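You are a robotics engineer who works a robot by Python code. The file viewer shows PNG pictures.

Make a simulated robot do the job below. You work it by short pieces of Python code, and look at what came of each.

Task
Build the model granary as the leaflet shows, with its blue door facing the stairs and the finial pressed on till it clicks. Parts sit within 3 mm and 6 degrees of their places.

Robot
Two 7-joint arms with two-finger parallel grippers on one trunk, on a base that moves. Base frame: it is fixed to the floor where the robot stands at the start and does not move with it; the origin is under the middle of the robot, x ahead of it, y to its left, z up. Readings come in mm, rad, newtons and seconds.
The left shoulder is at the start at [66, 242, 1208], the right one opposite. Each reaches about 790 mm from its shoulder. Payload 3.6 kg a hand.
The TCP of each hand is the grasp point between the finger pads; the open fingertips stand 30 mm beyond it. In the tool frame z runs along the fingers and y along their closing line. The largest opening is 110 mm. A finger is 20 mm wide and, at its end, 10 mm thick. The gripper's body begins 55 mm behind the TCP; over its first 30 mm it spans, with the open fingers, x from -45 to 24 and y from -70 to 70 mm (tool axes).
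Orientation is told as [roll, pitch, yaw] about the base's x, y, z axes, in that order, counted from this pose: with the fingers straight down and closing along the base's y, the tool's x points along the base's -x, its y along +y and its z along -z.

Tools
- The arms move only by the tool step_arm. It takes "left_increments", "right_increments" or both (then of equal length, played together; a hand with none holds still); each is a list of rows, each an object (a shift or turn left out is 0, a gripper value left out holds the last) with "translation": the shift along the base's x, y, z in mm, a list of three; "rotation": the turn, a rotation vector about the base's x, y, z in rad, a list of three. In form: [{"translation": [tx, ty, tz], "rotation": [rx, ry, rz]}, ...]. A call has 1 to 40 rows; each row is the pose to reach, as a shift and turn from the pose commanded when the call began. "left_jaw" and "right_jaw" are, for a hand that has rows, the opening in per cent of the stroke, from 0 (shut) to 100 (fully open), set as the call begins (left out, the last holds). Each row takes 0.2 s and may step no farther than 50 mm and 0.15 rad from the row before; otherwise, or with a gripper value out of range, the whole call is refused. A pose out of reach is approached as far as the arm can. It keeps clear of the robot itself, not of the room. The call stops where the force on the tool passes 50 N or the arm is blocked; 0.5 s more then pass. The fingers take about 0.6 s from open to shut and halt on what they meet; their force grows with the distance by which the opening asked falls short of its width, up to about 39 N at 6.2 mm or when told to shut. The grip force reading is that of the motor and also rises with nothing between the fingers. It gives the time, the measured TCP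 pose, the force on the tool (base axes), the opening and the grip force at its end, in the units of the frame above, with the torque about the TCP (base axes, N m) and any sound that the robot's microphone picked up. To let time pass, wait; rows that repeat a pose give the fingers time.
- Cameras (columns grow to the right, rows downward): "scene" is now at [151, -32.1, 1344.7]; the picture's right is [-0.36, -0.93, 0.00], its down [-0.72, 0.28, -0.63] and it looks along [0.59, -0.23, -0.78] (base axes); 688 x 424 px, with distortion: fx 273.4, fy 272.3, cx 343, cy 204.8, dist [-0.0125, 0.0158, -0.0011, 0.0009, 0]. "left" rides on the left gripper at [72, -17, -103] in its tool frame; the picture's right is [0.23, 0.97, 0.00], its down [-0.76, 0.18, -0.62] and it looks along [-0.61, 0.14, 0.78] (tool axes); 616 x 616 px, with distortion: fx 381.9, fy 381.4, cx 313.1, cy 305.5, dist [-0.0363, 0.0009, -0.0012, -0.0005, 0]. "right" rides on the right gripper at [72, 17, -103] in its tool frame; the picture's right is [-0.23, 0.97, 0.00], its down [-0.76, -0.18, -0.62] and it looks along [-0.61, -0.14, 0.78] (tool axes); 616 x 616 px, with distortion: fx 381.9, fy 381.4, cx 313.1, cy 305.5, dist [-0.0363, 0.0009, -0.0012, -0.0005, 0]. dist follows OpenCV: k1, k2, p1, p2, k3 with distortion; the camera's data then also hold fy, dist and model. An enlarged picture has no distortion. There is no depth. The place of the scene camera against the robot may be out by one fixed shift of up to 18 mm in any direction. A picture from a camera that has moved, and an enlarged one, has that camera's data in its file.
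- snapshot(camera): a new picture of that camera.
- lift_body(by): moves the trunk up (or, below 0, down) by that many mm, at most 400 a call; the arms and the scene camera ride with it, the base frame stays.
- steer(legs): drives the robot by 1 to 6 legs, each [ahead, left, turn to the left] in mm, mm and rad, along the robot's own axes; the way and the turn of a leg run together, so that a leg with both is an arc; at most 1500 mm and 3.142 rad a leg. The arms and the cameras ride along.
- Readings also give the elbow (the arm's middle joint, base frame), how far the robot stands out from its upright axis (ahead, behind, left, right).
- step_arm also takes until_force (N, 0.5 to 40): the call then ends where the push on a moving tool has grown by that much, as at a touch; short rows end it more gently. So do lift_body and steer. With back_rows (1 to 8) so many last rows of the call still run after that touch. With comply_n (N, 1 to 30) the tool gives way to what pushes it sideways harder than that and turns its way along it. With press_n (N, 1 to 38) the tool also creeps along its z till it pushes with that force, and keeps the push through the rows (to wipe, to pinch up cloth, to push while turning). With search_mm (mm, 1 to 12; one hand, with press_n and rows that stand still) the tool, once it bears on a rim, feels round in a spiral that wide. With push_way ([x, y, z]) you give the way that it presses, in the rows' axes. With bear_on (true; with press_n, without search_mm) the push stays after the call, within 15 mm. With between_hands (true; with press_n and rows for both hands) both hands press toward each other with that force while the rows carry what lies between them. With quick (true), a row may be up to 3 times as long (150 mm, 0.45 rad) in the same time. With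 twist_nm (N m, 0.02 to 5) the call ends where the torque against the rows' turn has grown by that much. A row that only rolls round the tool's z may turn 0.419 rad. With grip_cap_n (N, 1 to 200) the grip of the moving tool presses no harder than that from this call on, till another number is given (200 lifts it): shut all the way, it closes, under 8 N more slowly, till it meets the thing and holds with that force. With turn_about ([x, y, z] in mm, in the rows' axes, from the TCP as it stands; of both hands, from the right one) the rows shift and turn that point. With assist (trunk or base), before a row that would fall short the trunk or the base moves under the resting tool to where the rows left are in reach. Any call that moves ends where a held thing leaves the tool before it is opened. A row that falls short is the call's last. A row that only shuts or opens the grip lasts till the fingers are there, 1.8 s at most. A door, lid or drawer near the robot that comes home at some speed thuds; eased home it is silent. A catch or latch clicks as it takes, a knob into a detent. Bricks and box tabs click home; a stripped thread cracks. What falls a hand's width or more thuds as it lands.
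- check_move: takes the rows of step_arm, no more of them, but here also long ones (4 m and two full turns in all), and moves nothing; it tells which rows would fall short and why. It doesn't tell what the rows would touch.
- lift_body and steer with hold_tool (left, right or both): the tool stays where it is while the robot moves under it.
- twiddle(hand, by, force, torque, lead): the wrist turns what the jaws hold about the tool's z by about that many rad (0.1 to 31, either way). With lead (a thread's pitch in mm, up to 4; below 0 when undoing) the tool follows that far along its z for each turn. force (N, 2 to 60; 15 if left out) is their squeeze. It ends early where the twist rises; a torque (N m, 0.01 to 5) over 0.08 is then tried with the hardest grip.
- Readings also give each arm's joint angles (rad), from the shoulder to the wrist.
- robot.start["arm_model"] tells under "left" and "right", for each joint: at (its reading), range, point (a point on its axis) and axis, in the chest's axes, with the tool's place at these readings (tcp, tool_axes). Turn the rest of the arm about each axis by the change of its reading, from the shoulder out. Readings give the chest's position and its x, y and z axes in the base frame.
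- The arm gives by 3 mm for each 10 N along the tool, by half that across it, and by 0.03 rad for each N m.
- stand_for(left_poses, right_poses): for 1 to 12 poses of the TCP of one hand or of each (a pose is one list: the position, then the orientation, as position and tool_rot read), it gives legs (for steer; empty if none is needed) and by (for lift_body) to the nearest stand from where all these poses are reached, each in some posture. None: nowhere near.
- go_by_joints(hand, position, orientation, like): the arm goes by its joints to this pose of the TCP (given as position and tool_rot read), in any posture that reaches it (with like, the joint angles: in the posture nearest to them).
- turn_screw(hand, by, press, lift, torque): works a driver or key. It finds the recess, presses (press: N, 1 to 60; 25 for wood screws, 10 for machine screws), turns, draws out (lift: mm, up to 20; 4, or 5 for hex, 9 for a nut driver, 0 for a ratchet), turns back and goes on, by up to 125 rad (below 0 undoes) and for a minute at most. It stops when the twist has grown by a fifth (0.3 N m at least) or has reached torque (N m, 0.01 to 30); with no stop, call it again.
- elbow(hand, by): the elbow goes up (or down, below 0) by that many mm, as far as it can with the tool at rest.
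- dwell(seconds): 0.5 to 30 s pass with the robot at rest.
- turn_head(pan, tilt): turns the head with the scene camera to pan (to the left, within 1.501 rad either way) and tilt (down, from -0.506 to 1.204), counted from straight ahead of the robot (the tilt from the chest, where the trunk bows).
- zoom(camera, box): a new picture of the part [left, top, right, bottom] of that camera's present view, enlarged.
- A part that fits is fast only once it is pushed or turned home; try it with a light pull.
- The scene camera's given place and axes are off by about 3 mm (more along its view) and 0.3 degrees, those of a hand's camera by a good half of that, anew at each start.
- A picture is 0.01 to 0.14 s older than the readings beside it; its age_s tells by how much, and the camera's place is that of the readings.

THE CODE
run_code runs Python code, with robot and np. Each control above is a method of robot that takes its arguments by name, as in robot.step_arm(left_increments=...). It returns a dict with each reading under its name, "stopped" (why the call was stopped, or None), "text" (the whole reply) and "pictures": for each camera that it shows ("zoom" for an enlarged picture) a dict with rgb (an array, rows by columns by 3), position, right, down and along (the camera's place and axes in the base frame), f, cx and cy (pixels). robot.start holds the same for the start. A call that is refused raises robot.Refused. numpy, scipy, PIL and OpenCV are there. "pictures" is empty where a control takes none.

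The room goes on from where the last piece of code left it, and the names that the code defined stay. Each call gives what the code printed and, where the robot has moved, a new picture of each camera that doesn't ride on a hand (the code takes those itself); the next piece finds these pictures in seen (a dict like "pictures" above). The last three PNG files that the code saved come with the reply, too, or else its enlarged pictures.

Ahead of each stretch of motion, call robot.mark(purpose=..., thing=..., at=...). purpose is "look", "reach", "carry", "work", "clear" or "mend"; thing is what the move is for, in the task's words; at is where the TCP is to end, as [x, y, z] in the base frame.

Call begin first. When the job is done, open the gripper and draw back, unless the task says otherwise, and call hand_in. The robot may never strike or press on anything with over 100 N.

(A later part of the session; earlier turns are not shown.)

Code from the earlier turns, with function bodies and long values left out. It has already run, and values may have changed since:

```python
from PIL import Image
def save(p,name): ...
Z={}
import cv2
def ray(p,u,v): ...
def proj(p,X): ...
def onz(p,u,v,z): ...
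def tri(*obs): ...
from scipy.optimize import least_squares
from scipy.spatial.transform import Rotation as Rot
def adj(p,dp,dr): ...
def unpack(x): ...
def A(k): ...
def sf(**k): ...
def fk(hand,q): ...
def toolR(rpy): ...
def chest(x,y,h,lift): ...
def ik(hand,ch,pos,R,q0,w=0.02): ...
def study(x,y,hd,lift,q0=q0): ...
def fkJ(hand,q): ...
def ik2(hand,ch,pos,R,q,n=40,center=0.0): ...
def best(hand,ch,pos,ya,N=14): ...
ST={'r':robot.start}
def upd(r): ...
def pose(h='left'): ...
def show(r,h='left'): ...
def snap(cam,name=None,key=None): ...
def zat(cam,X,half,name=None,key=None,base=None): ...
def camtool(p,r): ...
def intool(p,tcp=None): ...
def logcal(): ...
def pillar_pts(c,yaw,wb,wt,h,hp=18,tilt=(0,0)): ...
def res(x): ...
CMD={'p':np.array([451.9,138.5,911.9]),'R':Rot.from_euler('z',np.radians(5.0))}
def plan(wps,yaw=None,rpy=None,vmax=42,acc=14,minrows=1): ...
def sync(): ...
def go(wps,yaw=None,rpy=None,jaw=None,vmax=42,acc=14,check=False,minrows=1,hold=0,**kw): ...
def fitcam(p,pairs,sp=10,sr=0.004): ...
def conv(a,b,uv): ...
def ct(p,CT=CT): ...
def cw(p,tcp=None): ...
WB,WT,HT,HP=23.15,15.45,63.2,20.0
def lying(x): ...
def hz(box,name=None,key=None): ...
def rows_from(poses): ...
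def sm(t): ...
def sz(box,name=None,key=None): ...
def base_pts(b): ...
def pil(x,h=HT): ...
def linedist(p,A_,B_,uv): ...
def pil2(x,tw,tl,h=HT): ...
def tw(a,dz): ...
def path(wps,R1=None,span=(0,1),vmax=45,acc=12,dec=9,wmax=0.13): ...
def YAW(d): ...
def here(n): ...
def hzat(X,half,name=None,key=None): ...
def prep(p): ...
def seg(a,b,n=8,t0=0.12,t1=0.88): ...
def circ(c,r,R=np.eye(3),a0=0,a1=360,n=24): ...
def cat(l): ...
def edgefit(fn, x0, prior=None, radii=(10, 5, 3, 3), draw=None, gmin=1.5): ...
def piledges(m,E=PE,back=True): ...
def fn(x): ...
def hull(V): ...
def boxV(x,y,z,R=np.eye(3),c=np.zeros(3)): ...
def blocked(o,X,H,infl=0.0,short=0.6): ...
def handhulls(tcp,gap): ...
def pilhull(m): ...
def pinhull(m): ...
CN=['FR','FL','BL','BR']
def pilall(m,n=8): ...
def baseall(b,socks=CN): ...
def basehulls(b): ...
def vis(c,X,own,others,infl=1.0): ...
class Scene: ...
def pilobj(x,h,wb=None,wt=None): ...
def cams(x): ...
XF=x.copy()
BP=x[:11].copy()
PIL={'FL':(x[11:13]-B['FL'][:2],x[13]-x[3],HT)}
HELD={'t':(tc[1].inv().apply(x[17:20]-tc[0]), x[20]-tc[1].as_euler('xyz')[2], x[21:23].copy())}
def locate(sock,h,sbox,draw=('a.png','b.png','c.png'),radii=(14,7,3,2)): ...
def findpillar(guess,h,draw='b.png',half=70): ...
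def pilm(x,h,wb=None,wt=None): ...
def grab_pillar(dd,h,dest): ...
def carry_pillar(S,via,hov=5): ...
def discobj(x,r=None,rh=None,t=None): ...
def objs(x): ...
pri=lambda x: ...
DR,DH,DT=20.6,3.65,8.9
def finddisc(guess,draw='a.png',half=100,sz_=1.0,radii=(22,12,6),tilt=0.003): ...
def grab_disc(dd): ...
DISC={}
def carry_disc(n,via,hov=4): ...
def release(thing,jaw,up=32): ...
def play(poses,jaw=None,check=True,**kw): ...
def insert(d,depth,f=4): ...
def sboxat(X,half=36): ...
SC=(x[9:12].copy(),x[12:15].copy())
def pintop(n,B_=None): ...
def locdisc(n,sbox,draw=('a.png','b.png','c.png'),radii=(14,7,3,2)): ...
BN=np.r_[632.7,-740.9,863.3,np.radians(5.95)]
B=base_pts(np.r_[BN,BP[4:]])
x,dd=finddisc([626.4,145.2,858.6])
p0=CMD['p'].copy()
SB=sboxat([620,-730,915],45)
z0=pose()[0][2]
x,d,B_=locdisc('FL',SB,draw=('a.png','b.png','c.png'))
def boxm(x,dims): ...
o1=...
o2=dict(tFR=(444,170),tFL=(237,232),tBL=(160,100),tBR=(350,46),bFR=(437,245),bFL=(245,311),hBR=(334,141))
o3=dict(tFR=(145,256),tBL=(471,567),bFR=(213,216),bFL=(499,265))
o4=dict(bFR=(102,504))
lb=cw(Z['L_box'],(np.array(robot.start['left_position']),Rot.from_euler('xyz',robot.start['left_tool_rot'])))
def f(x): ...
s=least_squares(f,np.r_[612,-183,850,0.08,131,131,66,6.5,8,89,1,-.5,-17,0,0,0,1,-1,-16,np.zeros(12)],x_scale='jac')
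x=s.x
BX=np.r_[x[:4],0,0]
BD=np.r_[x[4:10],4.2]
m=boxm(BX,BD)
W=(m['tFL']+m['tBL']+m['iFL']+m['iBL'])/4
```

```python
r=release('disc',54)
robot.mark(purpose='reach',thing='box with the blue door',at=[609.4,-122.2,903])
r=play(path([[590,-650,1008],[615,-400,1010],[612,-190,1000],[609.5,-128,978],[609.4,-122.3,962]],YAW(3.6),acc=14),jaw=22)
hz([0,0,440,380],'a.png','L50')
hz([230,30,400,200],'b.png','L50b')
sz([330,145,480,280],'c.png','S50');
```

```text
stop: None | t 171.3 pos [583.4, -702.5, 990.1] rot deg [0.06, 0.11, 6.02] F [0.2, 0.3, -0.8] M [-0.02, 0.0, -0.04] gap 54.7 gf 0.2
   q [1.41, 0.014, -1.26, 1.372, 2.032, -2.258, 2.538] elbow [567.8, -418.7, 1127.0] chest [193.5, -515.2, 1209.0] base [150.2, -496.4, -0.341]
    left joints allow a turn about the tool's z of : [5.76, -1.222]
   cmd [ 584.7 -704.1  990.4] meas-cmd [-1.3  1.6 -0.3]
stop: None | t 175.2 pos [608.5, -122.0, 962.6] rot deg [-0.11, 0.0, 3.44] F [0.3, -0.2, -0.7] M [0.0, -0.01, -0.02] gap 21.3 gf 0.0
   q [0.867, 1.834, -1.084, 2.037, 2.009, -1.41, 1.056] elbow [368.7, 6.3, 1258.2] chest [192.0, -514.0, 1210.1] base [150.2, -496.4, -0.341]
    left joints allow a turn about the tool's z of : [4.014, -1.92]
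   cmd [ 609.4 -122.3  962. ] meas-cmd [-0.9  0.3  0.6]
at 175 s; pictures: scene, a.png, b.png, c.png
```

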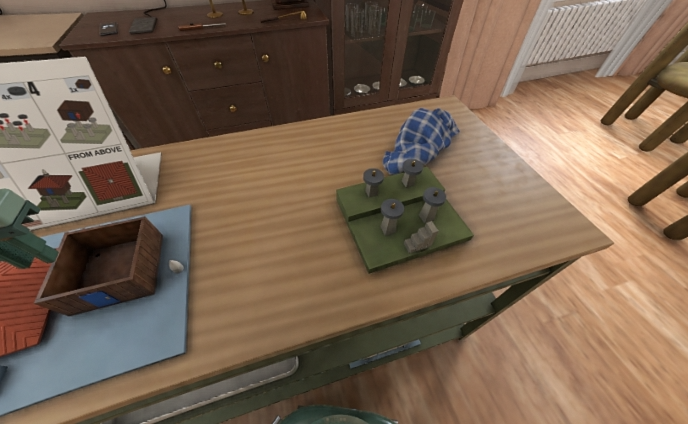

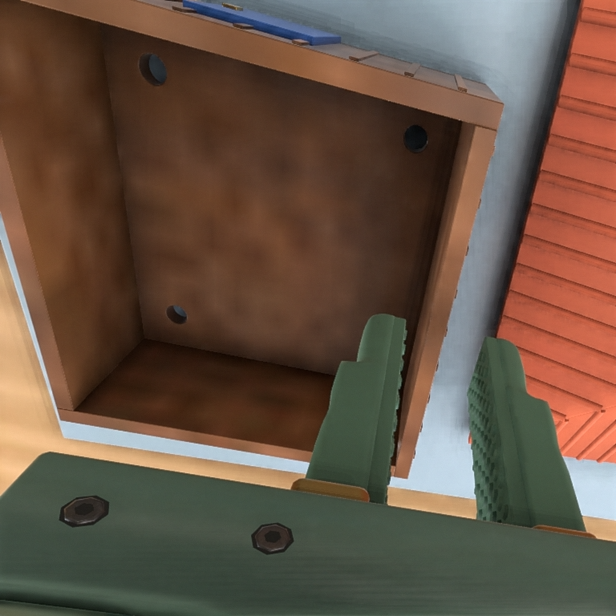

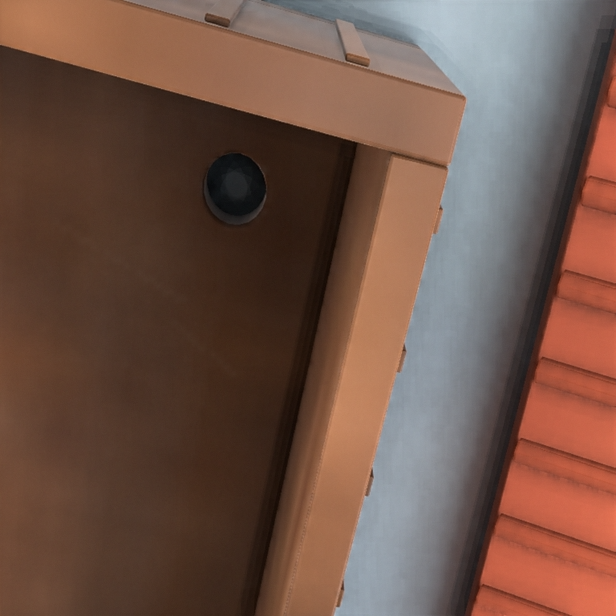

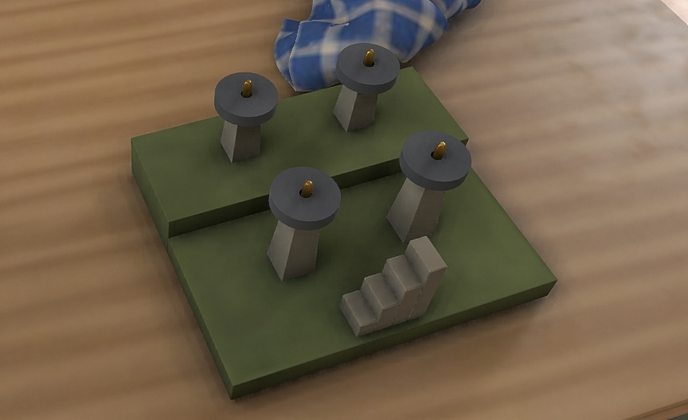

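```python
def boxobj(x,dims=None):
    dims=BD if dims is None else dims; m=boxm(x,dims); wx,wy,h,t,fl,hs,hr=dims; l=[]
    for i in range(4):
        a,b=CN[i],CN[(i+1)%4]
        l+=[seg(m['t'+a],m['t'+b],14,.06,.94),seg(m['i'+a],m['i'+b],14,.06,.94),seg(m['b'+a],m['b'+b],10,.06,.94),seg(m['b'+a],m['t'+a],6),circ(m['h'+a],hr,m['R'],n=14)]
    def H():
        R,c=m['R'],m['c']; X,Y=wx/2,wy/2
        return [hull(boxV(*a,R,c)) for a in [((-X,-X+t),(-Y,Y),(0,h)),((X-t,X),(-Y,Y),(0,h)),((-X,X),(-Y,-Y+t),(0,h)),((-X,X),(Y-t,Y),(0,h)),((-X,X),(-Y,Y),(0,fl))]]
    return (*cat(l),H)
ps=sz([25,205,200,325],None,'S51'); tc=pose(); hh=handhulls(tc,21.3); ca,cb=cw(Z['L50']),cw(Z['L50b'])
def f(x):
    m=boxm(np.r_[x,0,0],BD); return np.concatenate([proj(ca,m[n])-uv for n,uv in dict(tFL=(502,103),tBL=(408,478),tBR=(62,421),hFL=(416,138),hFR=(153,69),hBR=(177,314)).items()])
s=least_squares(f,BX[:4]); print(s.x,s.fun.round(1))
x0=np.r_[s.x,0,0,BD,1,-.5,-17.5,SC[1],XF[29:32]]
pri=lambda x:(x-x0)/np.r_[2,2,1,.02,.001,.001,1,1,1,.5,1,.3,.5,2,2,2,.004,.004,.004,.003,.003,.003]
sc=Scene(lambda x:[boxobj(x[:6],x[6:13])],lambda x:[(Z['L50'],adj(ca,np.zeros(3),x[19:22]),hh,[0]),(Z['L50b'],adj(cb,np.zeros(3),x[19:22]),hh,[0]),(ps,adj(ps,x[13:16],x[16:19]),hh,[0])],x0)
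x=edgefit(sc,x0,pri,radii=(9,5,3,2),draw=['a.png','b.png','c.png'])
print(x[:3],np.degrees(x[3:6]),x[6:13],x[13:16],np.degrees(x[16:])); BX=x[:6].copy(); BD=x[6:13].copy()
m=boxm(BX,BD); W=(m['tFL']+m['tBL']+m['iFL']+m['iBL'])/4; print('wall - tcp',W-tc[0])
```

```text
[ 613.95 -184.93  849.46    0.06] [ 0.8 -0.6  0.   0.  -0.5 -1.3 -0.7  0.3 -0.2  1.   0.3  0.8]
edges used 322 of 327 median |r| 0.22 >1.5px 1
[ 613.69 -184.49  849.29] [ 3.45 -0.   -0.01] [130.23 130.5   64.93   5.85   7.56  88.99   4.18] [  0.61   3.38 -18.47] [-0.1  -0.17 -0.26  0.12  0.06  0.01]
wall - tcp [  1.43  -0.28 -48.38]
at 175 s; pictures: a.png, b.png, c.png
```

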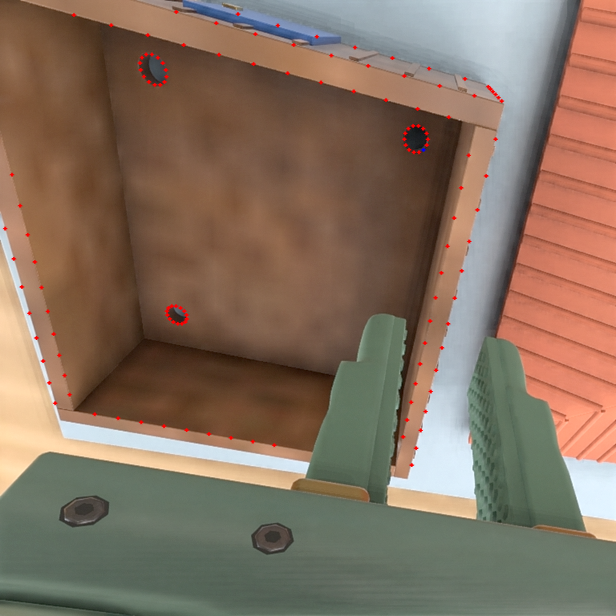

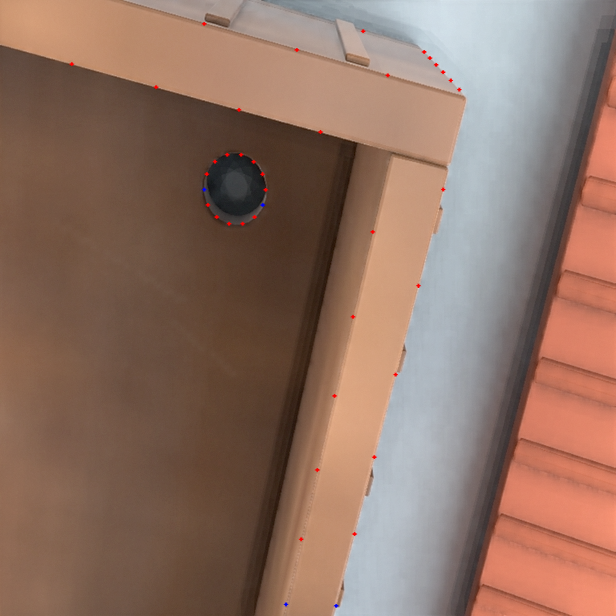

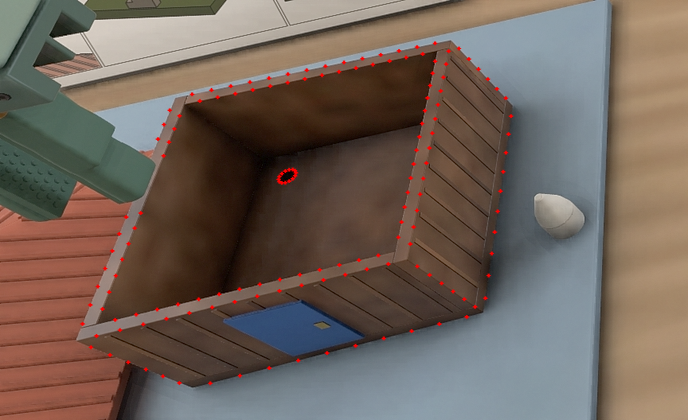

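```python
dd=W-tc[0]
r=play(path([CMD['p']+[dd[0],dd[1],dd[2]-12]],vmax=18,acc=8,dec=5),check=False)
r=play(here(3),jaw=0,check=False,grip_cap_n=200)
def findbox(guess,draw=('a.png','b.png'),sbox=None,radii=(14,7,4),sig=(3,3,2,.03,.02,.02)):
    tc=pose(); hh=handhulls(tc,ST['r']['left_finger_gap']); pa=hz([0,0,440,380]); ca=cw(pa,tc)
    ps=sz(sbox or sboxat(guess[:3]+[0,0,30],70)); x0=np.r_[guess,0.6,3.4,-18.5,np.radians([-.1,-.17,-.26])]
    pri=lambda x:(x-x0)/np.r_[sig,2,2,2,.003,.003,.003]
    sc=Scene(lambda x:[boxobj(x[:6])],lambda x:[(pa,ca,hh,[0]),(ps,adj(ps,x[6:9],x[9:12]),hh,[0])],x0)
    x=edgefit(sc,x0,pri,radii=radii); sc.setvis(x); x=edgefit(sc,x,pri,radii=(3,2),draw=draw)
    m=boxm(x[:6],BD); HELD['b']=(tc[1].inv().apply(x[:3]-tc[0]),tc[1].inv()*Rot.from_matrix(m['R']))
    print('box',x[:3],np.degrees(x[3:6]),'in hand',HELD['b'][0],np.degrees(HELD['b'][1].as_rotvec()),'scene',x[6:9]); return x[:6]
def heldbox(tc=None):
    tc=tc or pose(); R=tc[1]*HELD['b'][1]; ya=R.as_euler('xyz')[2]; tl=(R*Rot.from_euler('z',-ya)).as_rotvec()
    return np.r_[tc[0]+tc[1].apply(HELD['b'][0]),ya,tl[:2]]
x=findbox(BX,draw=None)
robot.mark(purpose='carry',thing='box with the blue door',at=[626.5,-679,989])
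r=play(path([CMD['p']+[0,0,15]],vmax=6,acc=4,dec=4)+[],check=False)
x=findbox(heldbox())
```

```text
stop: None | t 176.7 pos [610.9, -121.5, 902.1] rot deg [-0.11, 0.0, 3.44] F [0.1, -0.5, 0.2] M [-0.01, 0.01, -0.01] gap 21.3 gf 0.0
   q [0.803, 1.742, -1.183, 1.974, 1.845, -1.244, 1.031] elbow [393.0, 1.6, 1236.9] chest [192.0, -513.9, 1210.1] base [150.2, -496.4, -0.341]
    left joints allow a turn about the tool's z of : [4.014, -1.92]
   cmd [ 610.53 -122.48  901.82] meas-cmd [0.37 0.98 0.28]
stop: None | t 177.7 pos [611.1, -121.5, 902.5] rot deg [0.0, 0.11, 3.5] F [-0.5, 0.4, -0.9] M [0.11, 0.08, 0.01] gap 5.7 gf 38.5
   q [0.803, 1.742, -1.18, 1.976, 1.845, -1.25, 1.035] elbow [390.0, 1.4, 1232.9] chest [192.0, -514.0, 1210.1] base [150.2, -496.4, -0.341]
    left_mean force : [-0.06, 0.06, 0.1]
    right_mean force : [-0.18, 0.09, 0.05]
    left joints allow a turn about the tool's z of : [4.014, -1.92]
   cmd [ 610.62 -122.24  901.89] meas-cmd [0.48 0.74 0.61]
edges used 219 of 220 median |r| 0.23 >1.5px 10
edges used 215 of 218 median |r| 0.23 >1.5px 2
box [ 615.26 -184.05  849.72] [ 3.51 -0.11  0.  ] in hand [  0.44 -62.69 -52.78] [-0.11 -0.1   0.01] scene [  1.86   4.45 -18.08]
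stop: None | t 178.9 pos [610.1, -121.7, 919.6] rot deg [0.0, 0.11, 3.5] F [0.1, -0.4, -1.9] M [0.13, 0.01, 0.0] gap 5.7 gf 38.9
   q [0.812, 1.768, -1.15, 1.995, 1.883, -1.29, 1.042] elbow [386.2, 3.4, 1243.5] chest [192.1, -513.9, 1210.1] base [150.2, -496.4, -0.341]
    left joints allow a turn about the tool's z of : [4.014, -1.92]
   cmd [ 610.72 -122.09  917.01] meas-cmd [-0.62  0.39  2.59]
edges used 215 of 219 median |r| 0.22 >1.5px 7
edges used 214 of 218 median |r| 0.22 >1.5px 2
box [ 614.08 -184.22  866.84] [ 3.52 -0.04  0.13] in hand [  0.27 -62.65 -52.76] [-0.04  0.02  0.02] scene [  1.78   3.95 -14.69]
at 179 s; pictures: scene, a.png, b.png
```

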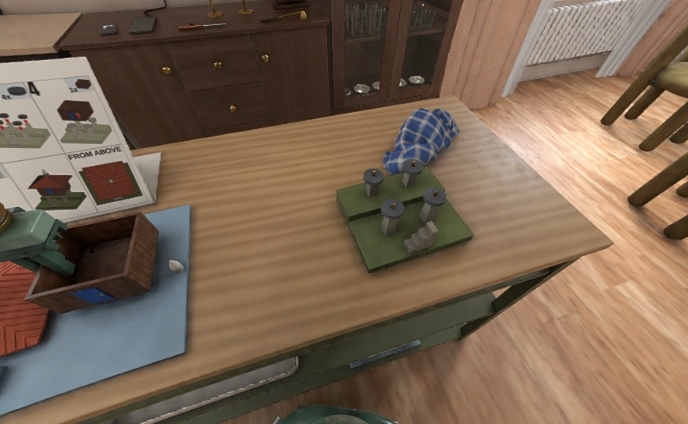

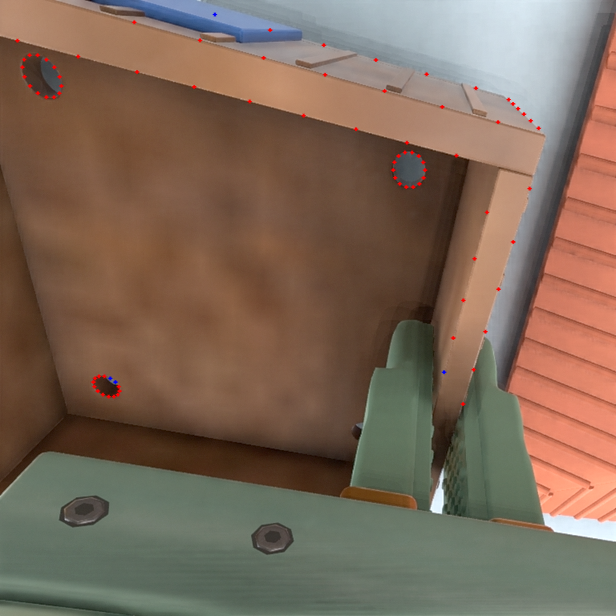

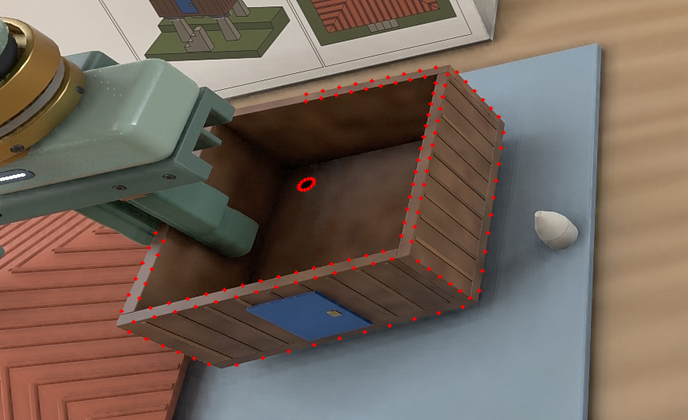

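```python
ps=Z['S50']
def pinedges(top,c,r=2.75,z0=DT+1,z1=HP-3.5):
    v=top-np.array(c['position']); n=np.array([-v[1],v[0],0]); n/=np.linalg.norm(n)
    return cat([seg(top+s_*r*n+[0,0,z0],top+s_*r*n+[0,0,z1],4,0,1) for s_ in(1,-1)])
def objs(x):
    b=np.r_[x[:4],BP[4:]]; B=base_pts(b); O=[(*baseall(b,[]),lambda:basehulls(b))]
    for i,n in enumerate(CN):
        o=x[10+5*i:15+5*i]; top=B[n]+np.r_[o[:2],PIL[n][2]]
        O+=[pilobj(np.r_[B[n]+np.r_[o[:2],0],b[3]+o[2],0,0],PIL[n][2]),discobj(np.r_[B[n]+np.r_[o[3:5],PIL[n][2]+DT],0,0]),(*pinedges(top,ps,x[30]),lambda:[])]
    return O
x0=np.r_[BN,SC[0],SC[1],np.concatenate([np.r_[PIL[n][0],PIL[n][1],PIL[n][0]+DISC[n]] for n in CN]),2.75]
pri=lambda x:(x-x0)/np.r_[.5,.5,.5,.002,3,3,3,.004,.004,.004,[1,1,.05,1,1]*4,.5]
sc=Scene(objs,lambda x:[(ps,adj(ps,x[4:7],x[7:10]),[],list(range(13)))],x0)
x=edgefit(sc,x0,pri,radii=(8,4,2),draw=['a.png'])
for i,n in enumerate(CN): print(n,'pillar',x[10+5*i:12+5*i],round(np.degrees(x[12+5*i]),2),'disc',x[13+5*i:15+5*i],'was',PIL[n][0],PIL[n][0]+DISC[n])
print('pin r',x[30],x[:10]); X50=x.copy()
```

```text
edges used 531 of 538 median |r| 0.21 >1.5px 9
FR pillar [ 0.47 -1.15] 0.14 disc [ 0.21 -0.32] was [ 0.29 -0.65] [ 0.13 -0.23]
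FL pillar [-1.59 -0.34] -0.69 disc [-0.16 -0.21] was [-0.89 -0.11] [-0.29 -0.52]
BL pillar [-1.28 -0.49] -0.9 disc [-1.05 -0.28] was [-0.31 -0.57] [-0.9  -0.45]
BR pillar [-0.9  -0.24] -0.25 disc [-1.17 -0.64] was [-0.21  0.28] [-0.9  -0.61]
pin r 2.75 [ 632.7  -740.87  863.33    0.1     0.47   -0.1   -18.21   -0.     -0.01   -0.01]
at 179 s; pictures: a.png
```

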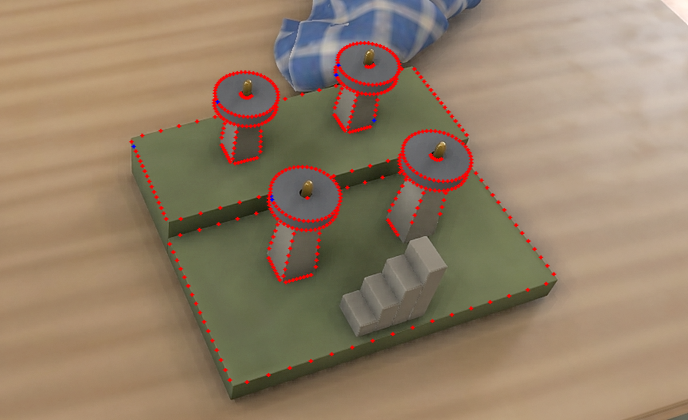

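```python
for n,o in dict(FR=(0.35,-0.8),FL=(-1.05,-0.2),BL=(-0.55,-0.5),BR=(-0.4,0.1)).items():
    i=CN.index(n); PIL[n]=(np.array(o),PIL[n][1],PIL[n][2]); DISC[n]=X50[13+5*i:15+5*i]-np.array(o)
def boxgoal(B_):
    P=np.array([pintop(n,B_) for n in CN]); c=P.mean(0)
    Q=np.array([[-1,-1],[-1,1],[1,1],[1,-1]])*BD[5]/2; D=P[:,:2]-c[:2]
    ya=np.arctan2((Q[:,0]*D[:,1]-Q[:,1]*D[:,0]).sum(),(Q*D).sum()); return c+[0,0,DT],ya
gc,gy=boxgoal(B); print(gc,np.degrees(gy))
R1=Rot.from_euler('z',gy)*HELD['b'][1].inv(); tgt=gc+[0,0,HP-DT+5.5]-R1.apply(HELD['b'][0]); print(tgt,np.degrees(R1.as_euler('xyz')))
p0=CMD['p'].copy()
r=play(path([p0+[0,0,40],[614,-170,1005],[622,-330,1030],[626,-590,1034],tgt+[0,8,17],tgt],R1,span=(0.1,0.8),vmax=38,acc=8,dec=6))
def locbox(draw=('a.png','b.png','c.png'),radii=(14,7,3,2)):
    tc=pose(); hh=handhulls(tc,ST['r']['left_finger_gap'])
    pa=hz([0,0,440,380]); pb=hz([280,0,616,336]); ps=sz([335,135,490,278]); ca,cb=cw(pa,tc),cw(pb,tc)
    def objs(x):
        b=np.r_[x[:4],BP[4:]]; B=base_pts(b)
        return [(*baseall(b,[]),lambda:basehulls(b)),boxobj(x[4:10])]+[pilobj(np.r_[B[k]+np.r_[o,0],b[3]+dy,0,0],hh_) for k,(o,dy,hh_) in PIL.items()]+[discobj(np.r_[pintop(k,B)+np.r_[o,DT],0,0]) for k,o in DISC.items()]
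    idx=list(range(10))
    def cams(x): return [(pa,adj(ca,np.zeros(3),x[16:19]),hh,idx),(pb,adj(cb,np.zeros(3),x[16:19]),hh,idx),(ps,adj(ps,x[10:13],x[13:16]),hh,idx)]
    x0=np.r_[BN,heldbox(tc),SC[0],SC[1],0,0,0]
    pri=lambda x:(x-x0)/np.r_[3,3,2,.01,1,1,1,.01,.01,.01,2,2,2,.003,.003,.003,.003,.003,.003]
    sc=Scene(objs,cams,x0); x=edgefit(sc,x0,pri,radii=radii[:2]); sc.setvis(x); x=edgefit(sc,x,pri,radii=radii[2:],draw=draw)
    B2=base_pts(np.r_[x[:4],BP[4:]]); gc,gy=boxgoal(B2); m=boxm(x[4:10],BD)
    print('base',x[:3],round(np.degrees(x[3]),2),'box',x[4:7],np.degrees(x[7:10]),'goal - box',gc-x[4:7],round(np.degrees(gy-x[7]),2),'scene',x[10:13],np.degrees(x[13:]))
    print({n:pintop(n,B2)+[0,0,HP]-m['u'+n] for n in CN})
    return x,gc-x[4:7],gy-x[7],B2
x,d,dy,B_=locbox()
```

```text
[ 632.29 -741.25  936.  ] 6.298536037842618
[ 625.16 -679.04 1005.4 ] [ 0.04 -0.02  6.28]
stop: None | t 184.3 pos [625.1, -677.9, 1006.8] rot deg [0.06, 0.29, 6.07] F [-0.4, 0.7, -2.1] M [0.16, 0.03, 0.02] gap 5.7 gf 38.9
   q [1.436, 0.082, -1.215, 1.333, 2.068, -2.295, 2.452] elbow [578.9, -401.9, 1132.0] chest [193.0, -515.2, 1208.6] base [150.2, -496.4, -0.341]
    left joints allow a turn about the tool's z of : [5.76, -1.396]
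   cmd [ 625.16 -679.04 1005.4 ] meas-cmd [-0.06  1.14  1.4 ]
edges used 493 of 529 median |r| 0.26 >1.5px 76
edges used 497 of 516 median |r| 0.23 >1.5px 13
base [ 634.73 -741.27  864.83] 5.92 box [ 632.55 -739.13  954.02] [6.06 0.28 0.04] goal - box [  1.77  -2.49 -16.49] 0.2 scene [  2.49  -0.97 -16.49] [ 0.04 -0.29 -0.32  0.4  -0.34 -0.03]
{'FR': array([ 2.42, -2.81, -5.18]), 'FL': array([ 1.25, -2.23, -5.62]), 'BL': array([ 1.73, -2.76, -5.6 ]), 'BR': array([ 1.66, -2.14, -5.15])}
at 184 s; pictures: scene, a.png, b.png, c.png
```

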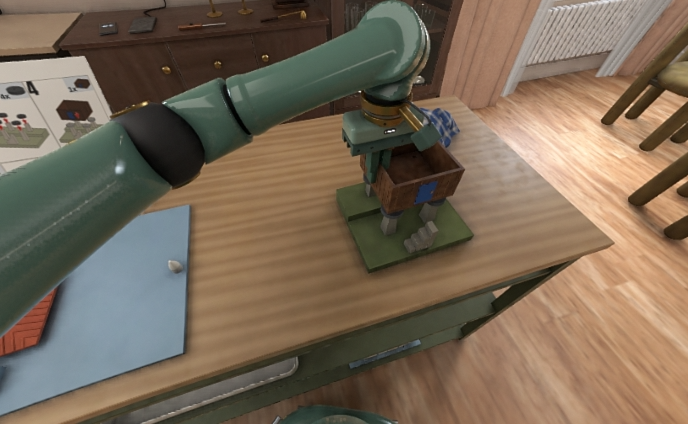

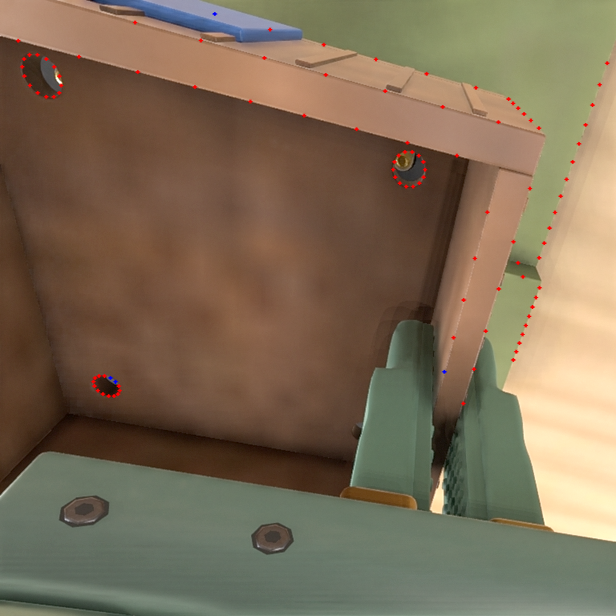

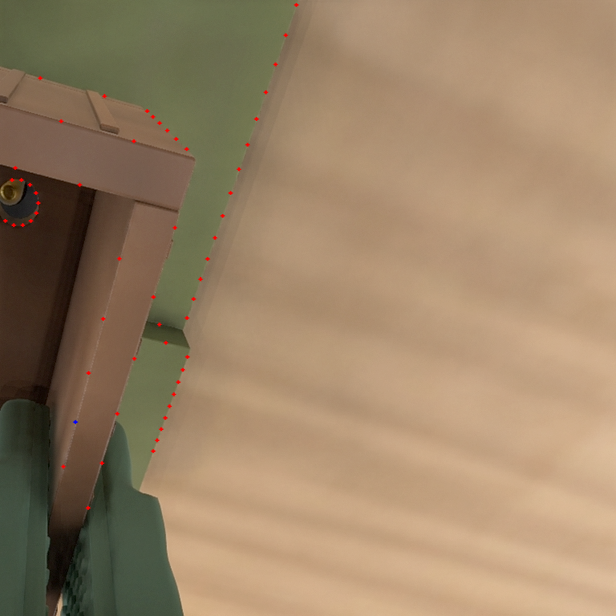

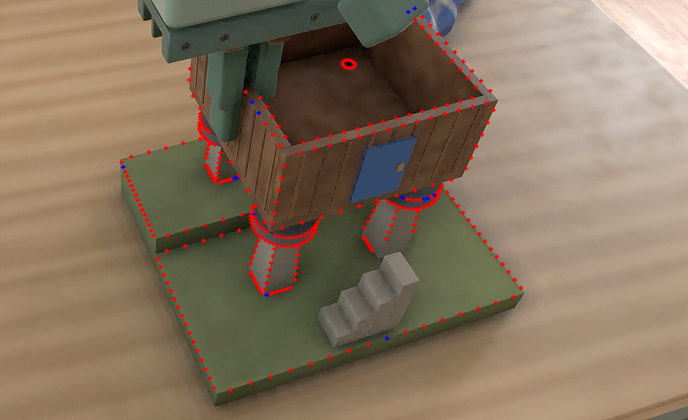

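```python
p=hz([285,50,365,130],'a.png','L52')
w=pose()[0]-x[4:7]; dR=Rot.from_rotvec([-x[8]*0.7,0,dy]); sh=np.r_[d[:2],0]+dR.apply(w)-w; print(sh)
p0=CMD['p'].copy(); R1=dR*CMD['R']
r=play([(p0+sh*0.6+[0,0,-1],R1),(p0+sh+[0,0,-3],R1)],check=False)
x,d,dy,B_=locbox(draw=None)
tc=pose(); m=boxm(x[4:10],BD)
for nme,box,n in [('b.png',[285,50,365,130],'FL'),('c.png',[0,0,90,90],'FR')]:
    p=hz(box); c=adj(cw(p,tc),np.zeros(3),x[16:19]); im=np.ascontiguousarray(np.clip((p['rgb']/255.)**0.6*290,0,255).astype(np.uint8))
    for X,col in[(pintop(n,B_)+[0,0,HP],(255,0,0)),(np.r_[m['u'+n][:2],pintop(n,B_)[2]+HP],(0,255,0))]:
        a=proj(c,X); cv2.circle(im,(int(a[0]),int(a[1])),3,col,-1)
    Image.fromarray(im).save(nme); Z['L53'+n]=p; Z['L53'+n]['cam']=c
```

```text
[ 1.55 -2.33 -0.21]
stop: None | t 185.0 pos [627.0, -680.4, 1003.4] rot deg [-0.34, -0.11, 6.65] F [-0.6, 0.6, -0.5] M [0.16, 0.0, -0.01] gap 5.7 gf 39.1
   q [1.428, 0.079, -1.211, 1.326, 2.044, -2.281, 2.443] elbow [578.2, -400.1, 1132.3] chest [193.0, -515.2, 1208.6] base [150.2, -496.4, -0.341]
    left joints allow a turn about the tool's z of : [5.76, -1.396]
   cmd [ 626.69 -681.14 1002.46] meas-cmd [0.31 0.74 0.94]
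edges used 516 of 549 median |r| 0.27 >1.5px 87
edges used 497 of 517 median |r| 0.22 >1.5px 18
base [ 635.57 -742.33  863.59] 5.94 box [ 635.18 -742.07  950.94] [ 6.6  -0.12 -0.29] goal - box [ -0.02  -0.61 -14.64] -0.31 scene [  3.16  -1.92 -17.47] [ 0.04 -0.28 -0.31  0.34 -0.23 -0.04]
{'FR': array([ 0.19, -0.58, -3.45]), 'FL': array([-0.19,  0.09, -3.21]), 'BL': array([ 0.39, -1.24, -3.64]), 'BR': array([-0.49, -0.71, -3.88])}
at 185 s; pictures: scene, a.png, b.png, c.png
```

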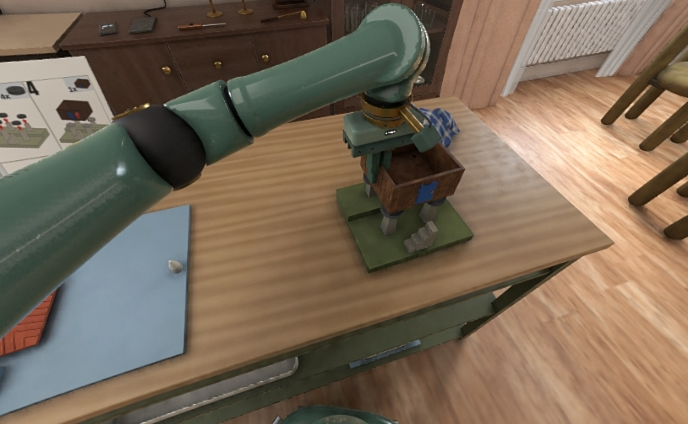

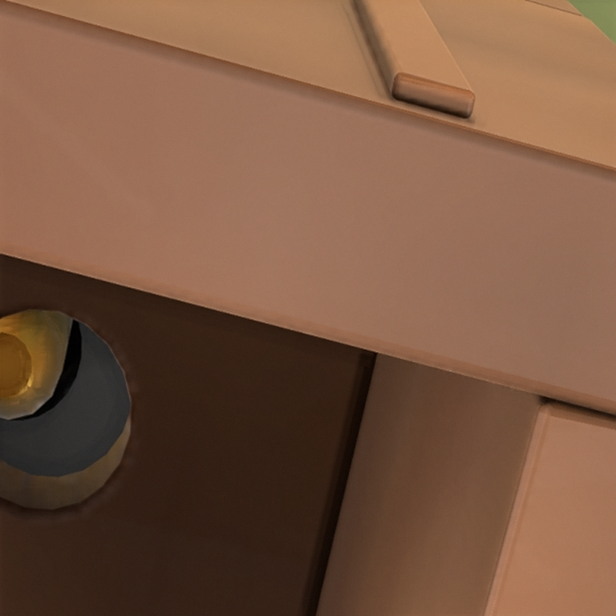

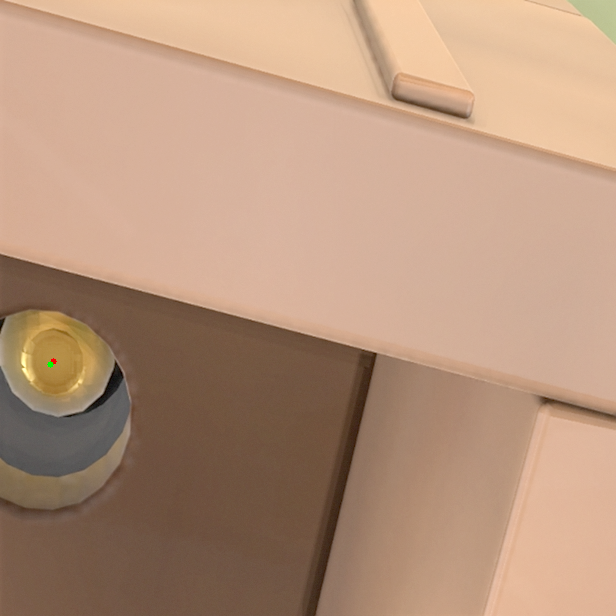

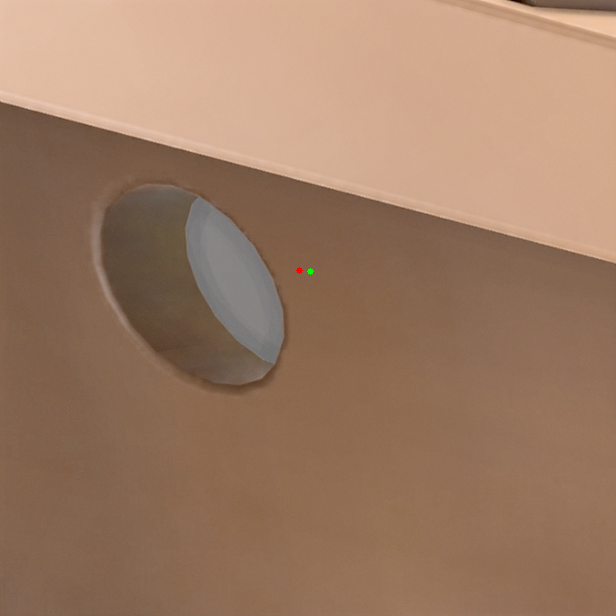

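```python
z0=pose()[0][2]; p0=CMD['p'].copy()
dR=Rot.from_euler('z',np.radians(-0.15)); w=pose()[0]-x[4:7]; sh=np.array([0,-0.45,0])+dR.apply(w)-w; R1=dR*CMD['R']
r=play([(p0+sh+[0,0,-z],R1) for z in (1.5,3.5,5.5,8,10.5,13,14.6,15.8,17,18)],check=False,until_force=5); print('sank',z0-pose()[0][2])
x,d,dy,B_=locbox()
```

```text
stop: stopped in row 9 (left hand): the force on the tool changed by as much as was asked; the commanded pose now lies on the row's line, as far along as the tool got | t 187.3 pos [625.6, -681.4, 990.8] rot deg [-0.34, 0.0, 6.65] F [1.5, 0.3, -1.0] M [0.16, 0.05, -0.01] gap 5.7 gf 39.3
   q [1.4, 0.075, -1.213, 1.321, 2.0, -2.257, 2.419] elbow [578.4, -399.2, 1124.6] chest [192.9, -515.1, 1208.5] base [150.2, -496.4, -0.341]
    left joints allow a turn about the tool's z of : [5.585, -1.396]
    stopped in row 9 (left hand) : the force on the tool changed by as much as was asked; the commanded pose now lies on the row's line, as far along as the tool got
   cmd [ 625.6 -681.4  990.8] meas-cmd [0. 0. 0.]
sank 12.600000000000023
edges used 414 of 439 median |r| 0.31 >1.5px 76
edges used 391 of 408 median |r| 0.23 >1.5px 8
base [ 634.2  -742.24  864.86] 5.95 box [ 633.97 -743.08  938.51] [ 6.59 -0.12 -0.31] goal - box [-0.18  0.49 -0.94] -0.29 scene [  2.15  -1.97 -16.37] [ 0.04 -0.26 -0.31  0.33 -0.34 -0.04]
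{'FR': array([ 0.05,  0.5 , 10.26]), 'FL': array([-0.35,  1.17, 10.51]), 'BL': array([ 0.22, -0.12, 10.06]), 'BR': array([-0.63,  0.41,  9.81])}
at 187 s; pictures: scene, a.png, b.png, c.png
```

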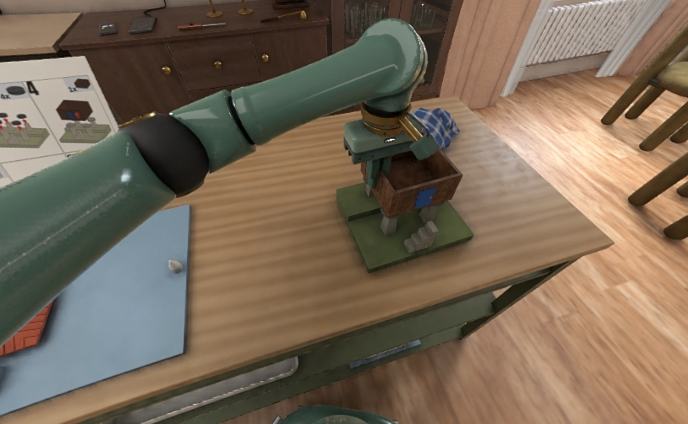

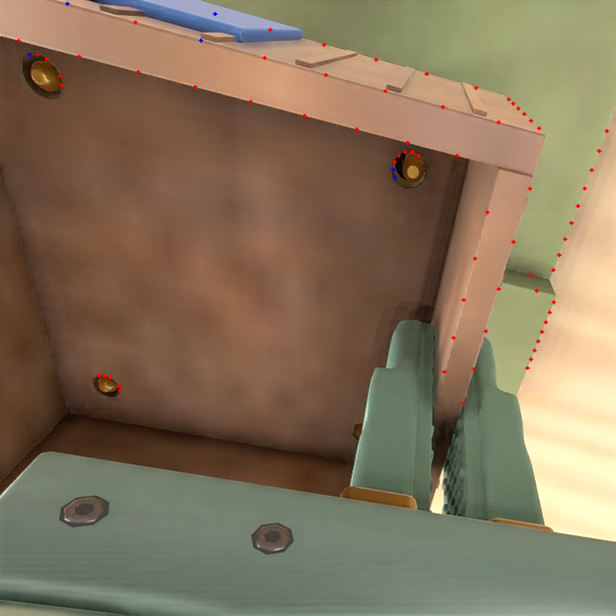

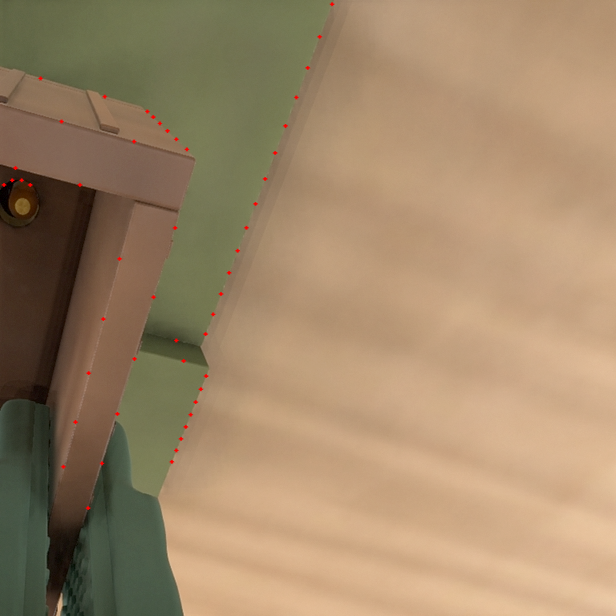

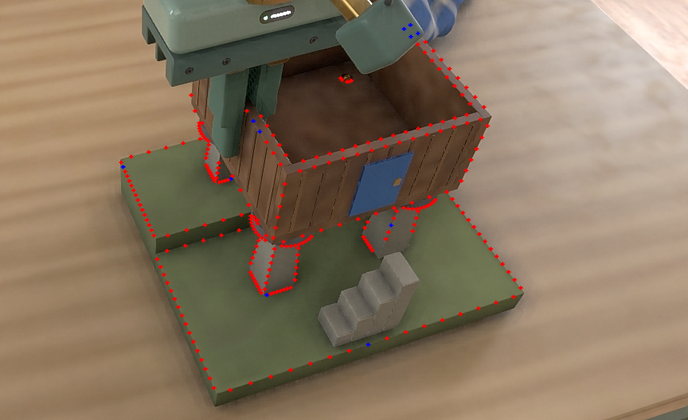

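```python
BOXP=(x[4:6]-x[:2],x[7]-x[3])
p0=CMD['p'].copy(); robot.mark(purpose='clear',thing='box with the blue door',at=(p0+[0,0,62]).tolist())
r=play([(p0+[0,0.3,-0.8],CMD['R'])],check=False)
p0=CMD['p'].copy()
r=play(here(2)+path([p0+[0,0,62]],vmax=25,acc=8,dec=14),jaw=20,check=False)
sz([335,125,490,278],'c.png','S54')
robot.mark(purpose='reach',thing='roof',at=[585.5,0.3,938])
r=play(path([[626,-620,1062],[625,-400,1050],[610,-170,1025],[588,-20,998],[585.5,0.3,978]],YAW(7.2),acc=14),jaw=38)
hz([60,0,580,400],'a.png','L55')
hzat([585.5,0.3,918],60,'b.png','L55b');
```

```text
stop: None | t 187.8 pos [625.2, -681.3, 990.8] rot deg [-0.46, 0.0, 6.65] F [1.3, 0.2, 0.3] M [0.1, 0.07, -0.01] gap 5.7 gf 38.8
   q [1.4, 0.077, -1.213, 1.323, 2.0, -2.255, 2.419] elbow [578.4, -399.2, 1124.6] chest [192.9, -515.1, 1208.6] base [150.2, -496.4, -0.341]
    left joints allow a turn about the tool's z of : [5.585, -1.396]
   cmd [ 625.6 -681.1  990. ] meas-cmd [-0.4 -0.2  0.8]
stop: None | t 189.9 pos [624.6, -680.4, 1051.3] rot deg [-0.4, -0.06, 6.3] F [0.3, -0.7, -0.5] M [-0.03, -0.02, 0.0] gap 19.8 gf 0.0
   q [1.56, 0.086, -1.246, 1.323, 2.201, -2.311, 2.491] elbow [580.9, -397.0, 1170.1] chest [192.8, -515.2, 1208.6] base [150.2, -496.4, -0.341]
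    left joints allow a turn about the tool's z of : [5.76, -1.222]
   cmd [ 625.4 -681.2 1052.4] meas-cmd [-0.8  0.8 -1.1]
stop: None | t 194.2 pos [584.9, 0.4, 977.2] rot deg [-0.17, 0.06, 6.7] F [-0.3, -0.1, 0.1] M [0.01, 0.02, -0.01] gap 37.7 gf 0.1
   q [1.218, 1.988, -1.428, 1.805, 2.121, -1.47, 0.698] elbow [313.1, 13.8, 1256.5] chest [192.2, -514.2, 1210.4] base [150.2, -496.4, -0.341]
    left joints allow a turn about the tool's z of : [3.84, -2.443]
   cmd [585.5   0.3 978. ] meas-cmd [-0.6  0.1 -0.8]
at 194 s; pictures: scene, c.png, a.png, b.png
```

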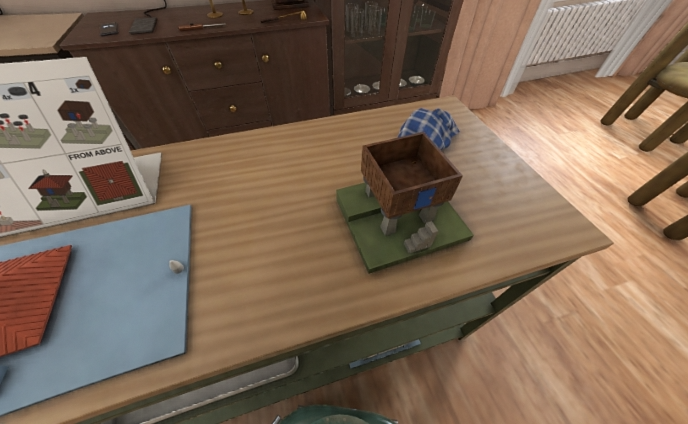

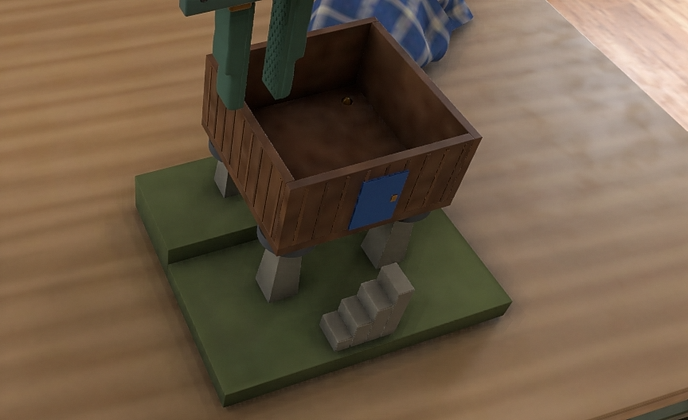

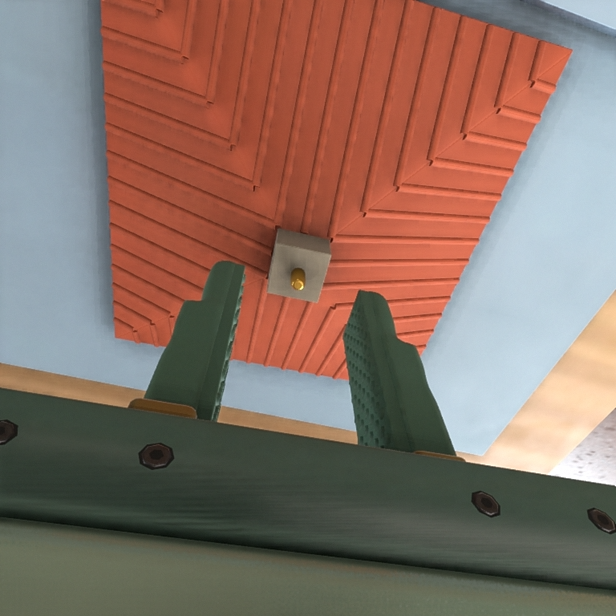

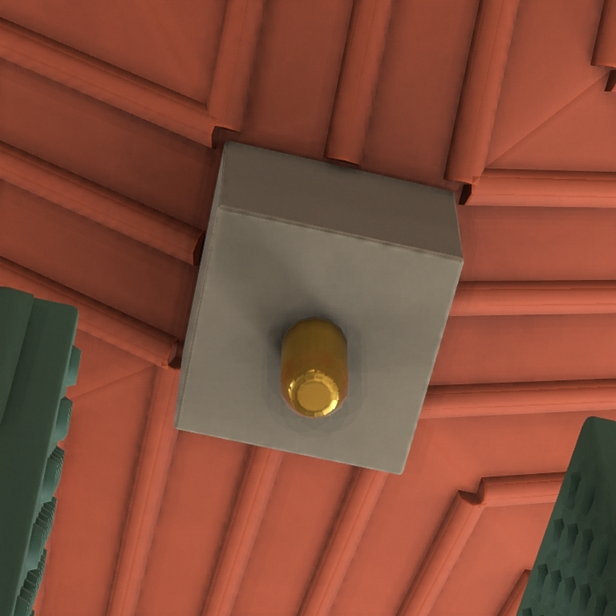

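```python
def roofm(x,dims):
    E,cwid,ht,hb,hp=dims
    R=Rot.from_rotvec([x[4],x[5],0]).as_matrix()@Rot.from_euler('z',x[3]).as_matrix(); c=np.array(x[:3]); o={'R':R,'c':c}
    for n,(sx,sy) in {'FR':(-1,-1),'FL':(-1,1),'BL':(1,1),'BR':(1,-1)}.items():
        o['e'+n]=c+R@[sx*E/2,sy*E/2,0]; o['t'+n]=c+R@[sx*cwid/2,sy*cwid/2,ht]; o['b'+n]=c+R@[sx*cwid/2,sy*cwid/2,hb]
    o['top']=c+R@[0,0,ht]; o['pin']=c+R@[0,0,ht+hp]; return o
st=(np.array(robot.start['left_position']),Rot.from_euler('xyz',robot.start['left_tool_rot']))
V=[(cw(Z['L55']),0,dict(eFL=(573,49),eBR=(114,338))),(cw(Z['L55b']),0,dict(tFR=(218,205),tFL=(464,259),tBL=(402,474),tBR=(176,428),bFR=(226,141),bFL=(456,190),pin=(314,396))),
(cw(Z['L_roof'],st),1,dict(eFR=(39,128),eFL=(441,176),eBL=(356,507),eBR=(40,479),tFL=(247,379),tFR=(199,375),tBL=(243,421),tBR=(197,417),pin=(222,405))),
(Z['S_rp'],2,dict(tFL=(312,234),tFR=(421,197),tBL=(282,165),tBR=(387,129),bFL=(334,290),bFR=(439,251),pin=(339,147))),(Z['S_pill'],2,dict(eFL=(283,197),eFR=(634,58)))]
def f(x):
    m=roofm(np.r_[x[:4],0,0],x[4:9]); r=[]
    for c,g,o in V:
        c=adj(c,x[9+6*g:12+6*g],x[12+6*g:15+6*g])
        for n,uv in o.items(): r+=list(proj(c,m[n])-uv)
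    return np.r_[r,x[9:12]/0.1,x[12:15]/.003,x[15:18]/1.5,x[18:21]/.003,(x[21:24]-[1,-1,-16])/2,x[24:27]/.005]
s=least_squares(f,np.r_[585,0,864,.125,184,22,57,42,11,np.zeros(12),1,-1,-16,0,0,0],x_scale='jac'); x=s.x
print(x[:3],np.degrees(x[3]),x[4:9],s.fun.round(1)); RX=np.r_[x[:4],0,0]; RDm=x[4:9].copy(); m=roofm(RX,RDm); print('cap top - tcp',m['top']-pose()[0])
sz([0,235,110,365],'a.png','S56')
```

```text
[586.03   1.09 862.46] 6.915085171991013 [185.75  21.52  59.24  43.58   9.53] [ 0.5 -0.2  1.3  0.4  1.1  0.3 -0.1  0.   0.4  0.6 -1.3  0.4  0.5 -1.3 -1.6  0.8  0.5 -0.7 -0.   1.4  1.1 -0.  -0.9  0.9  0.1  0.7  0.4 -0.6  2.2 -1.2 -2.  -1.2 -0.8
 -1.5 -0.1  1.7 -0.   0.9 -0.6  0.4  0.2 -0.6  1.7 -0.5 -0.9 -1.2 -0.   0.6 -0.6 -0.3  1.7  1.9 -1.  -0.4  0.  -0.   0.   0.3 -0.1 -0.2 -0.2  0.5 -0.7  0.6 -0.4 -0.3
 -0.4 -0.2  0.3 -1.4 -0.8  0.9]
cap top - tcp [  1.13   0.69 -55.49]
at 194 s; pictures: a.png
```

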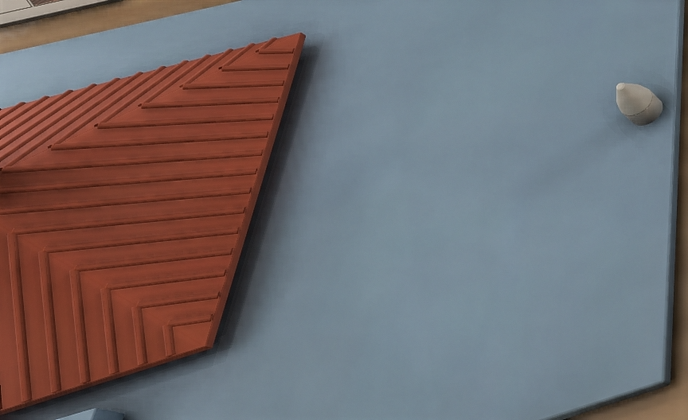

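```python
dd=m['top']-pose()[0]
r=play(path([CMD['p']+[dd[0],dd[1],dd[2]+17.5]],vmax=12,acc=8,dec=4),check=False,until_force=4)
r=play(here(3),jaw=0,check=False,grip_cap_n=200)
hz([220,130,420,330],'a.png','L57')
robot.mark(purpose='carry',thing='roof',at=[634,-742,1083])
r=play(path([CMD['p']+[0,0,14]],vmax=5,acc=3,dec=4)+[(CMD['p']+[0,0,14],CMD['R'])]*2,check=False)
hz([220,130,420,330],'b.png','L58')
sz([0,215,130,365],'c.png','S58');
```

```text
stop: None | t 196.4 pos [587.0, 1.0, 938.7] rot deg [-0.06, 0.06, 6.7] F [0.5, -0.4, 0.0] M [0.06, -0.04, 0.01] gap 37.7 gf 0.0
   q [1.223, 1.946, -1.529, 1.778, 2.047, -1.349, 0.66] elbow [321.6, 16.1, 1248.9] chest [192.5, -515.3, 1207.3] base [150.2, -496.4, -0.341]
    left joints allow a turn about the tool's z of : [3.84, -2.443]
   cmd [586.48   1.02 939.81] meas-cmd [ 0.52 -0.02 -1.11]
stop: None | t 197.4 pos [587.0, 1.4, 938.6] rot deg [-0.17, 0.06, 6.7] F [0.6, 0.3, 0.3] M [-0.01, -0.02, 0.01] gap 21.4 gf 39.1
   q [1.223, 1.948, -1.531, 1.778, 2.047, -1.346, 0.656] elbow [322.9, 14.7, 1247.5] chest [192.5, -515.3, 1207.3] base [150.2, -496.4, -0.341]
    left_mean force : [0.05, 0.23, -0.02]
    right_mean force : [-0.1, -0.03, 0.03]
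    left joints allow a turn about the tool's z of : [3.84, -2.443]
   cmd [586.59   1.02 939.59] meas-cmd [ 0.41  0.38 -0.99]
stop: None | t 198.7 pos [587.8, 3.2, 952.3] rot deg [-0.06, 0.06, 6.7] F [-0.1, 0.2, -1.6] M [0.01, 0.0, 0.04] gap 21.4 gf 39.1
   q [1.216, 1.963, -1.484, 1.787, 2.077, -1.395, 0.672] elbow [316.8, 14.8, 1249.6] chest [192.7, -515.1, 1207.3] base [150.2, -496.4, -0.341]
    left_mean force : [-0.51, 0.05, -2.13]
    right_mean force : [-0.11, 0.4, 0.11]
    left joints allow a turn about the tool's z of : [3.84, -2.443]
   cmd [586.67   1.09 953.39] meas-cmd [ 1.13  2.11 -1.09]
at 199 s; pictures: scene, a.png, b.png, c.png
```

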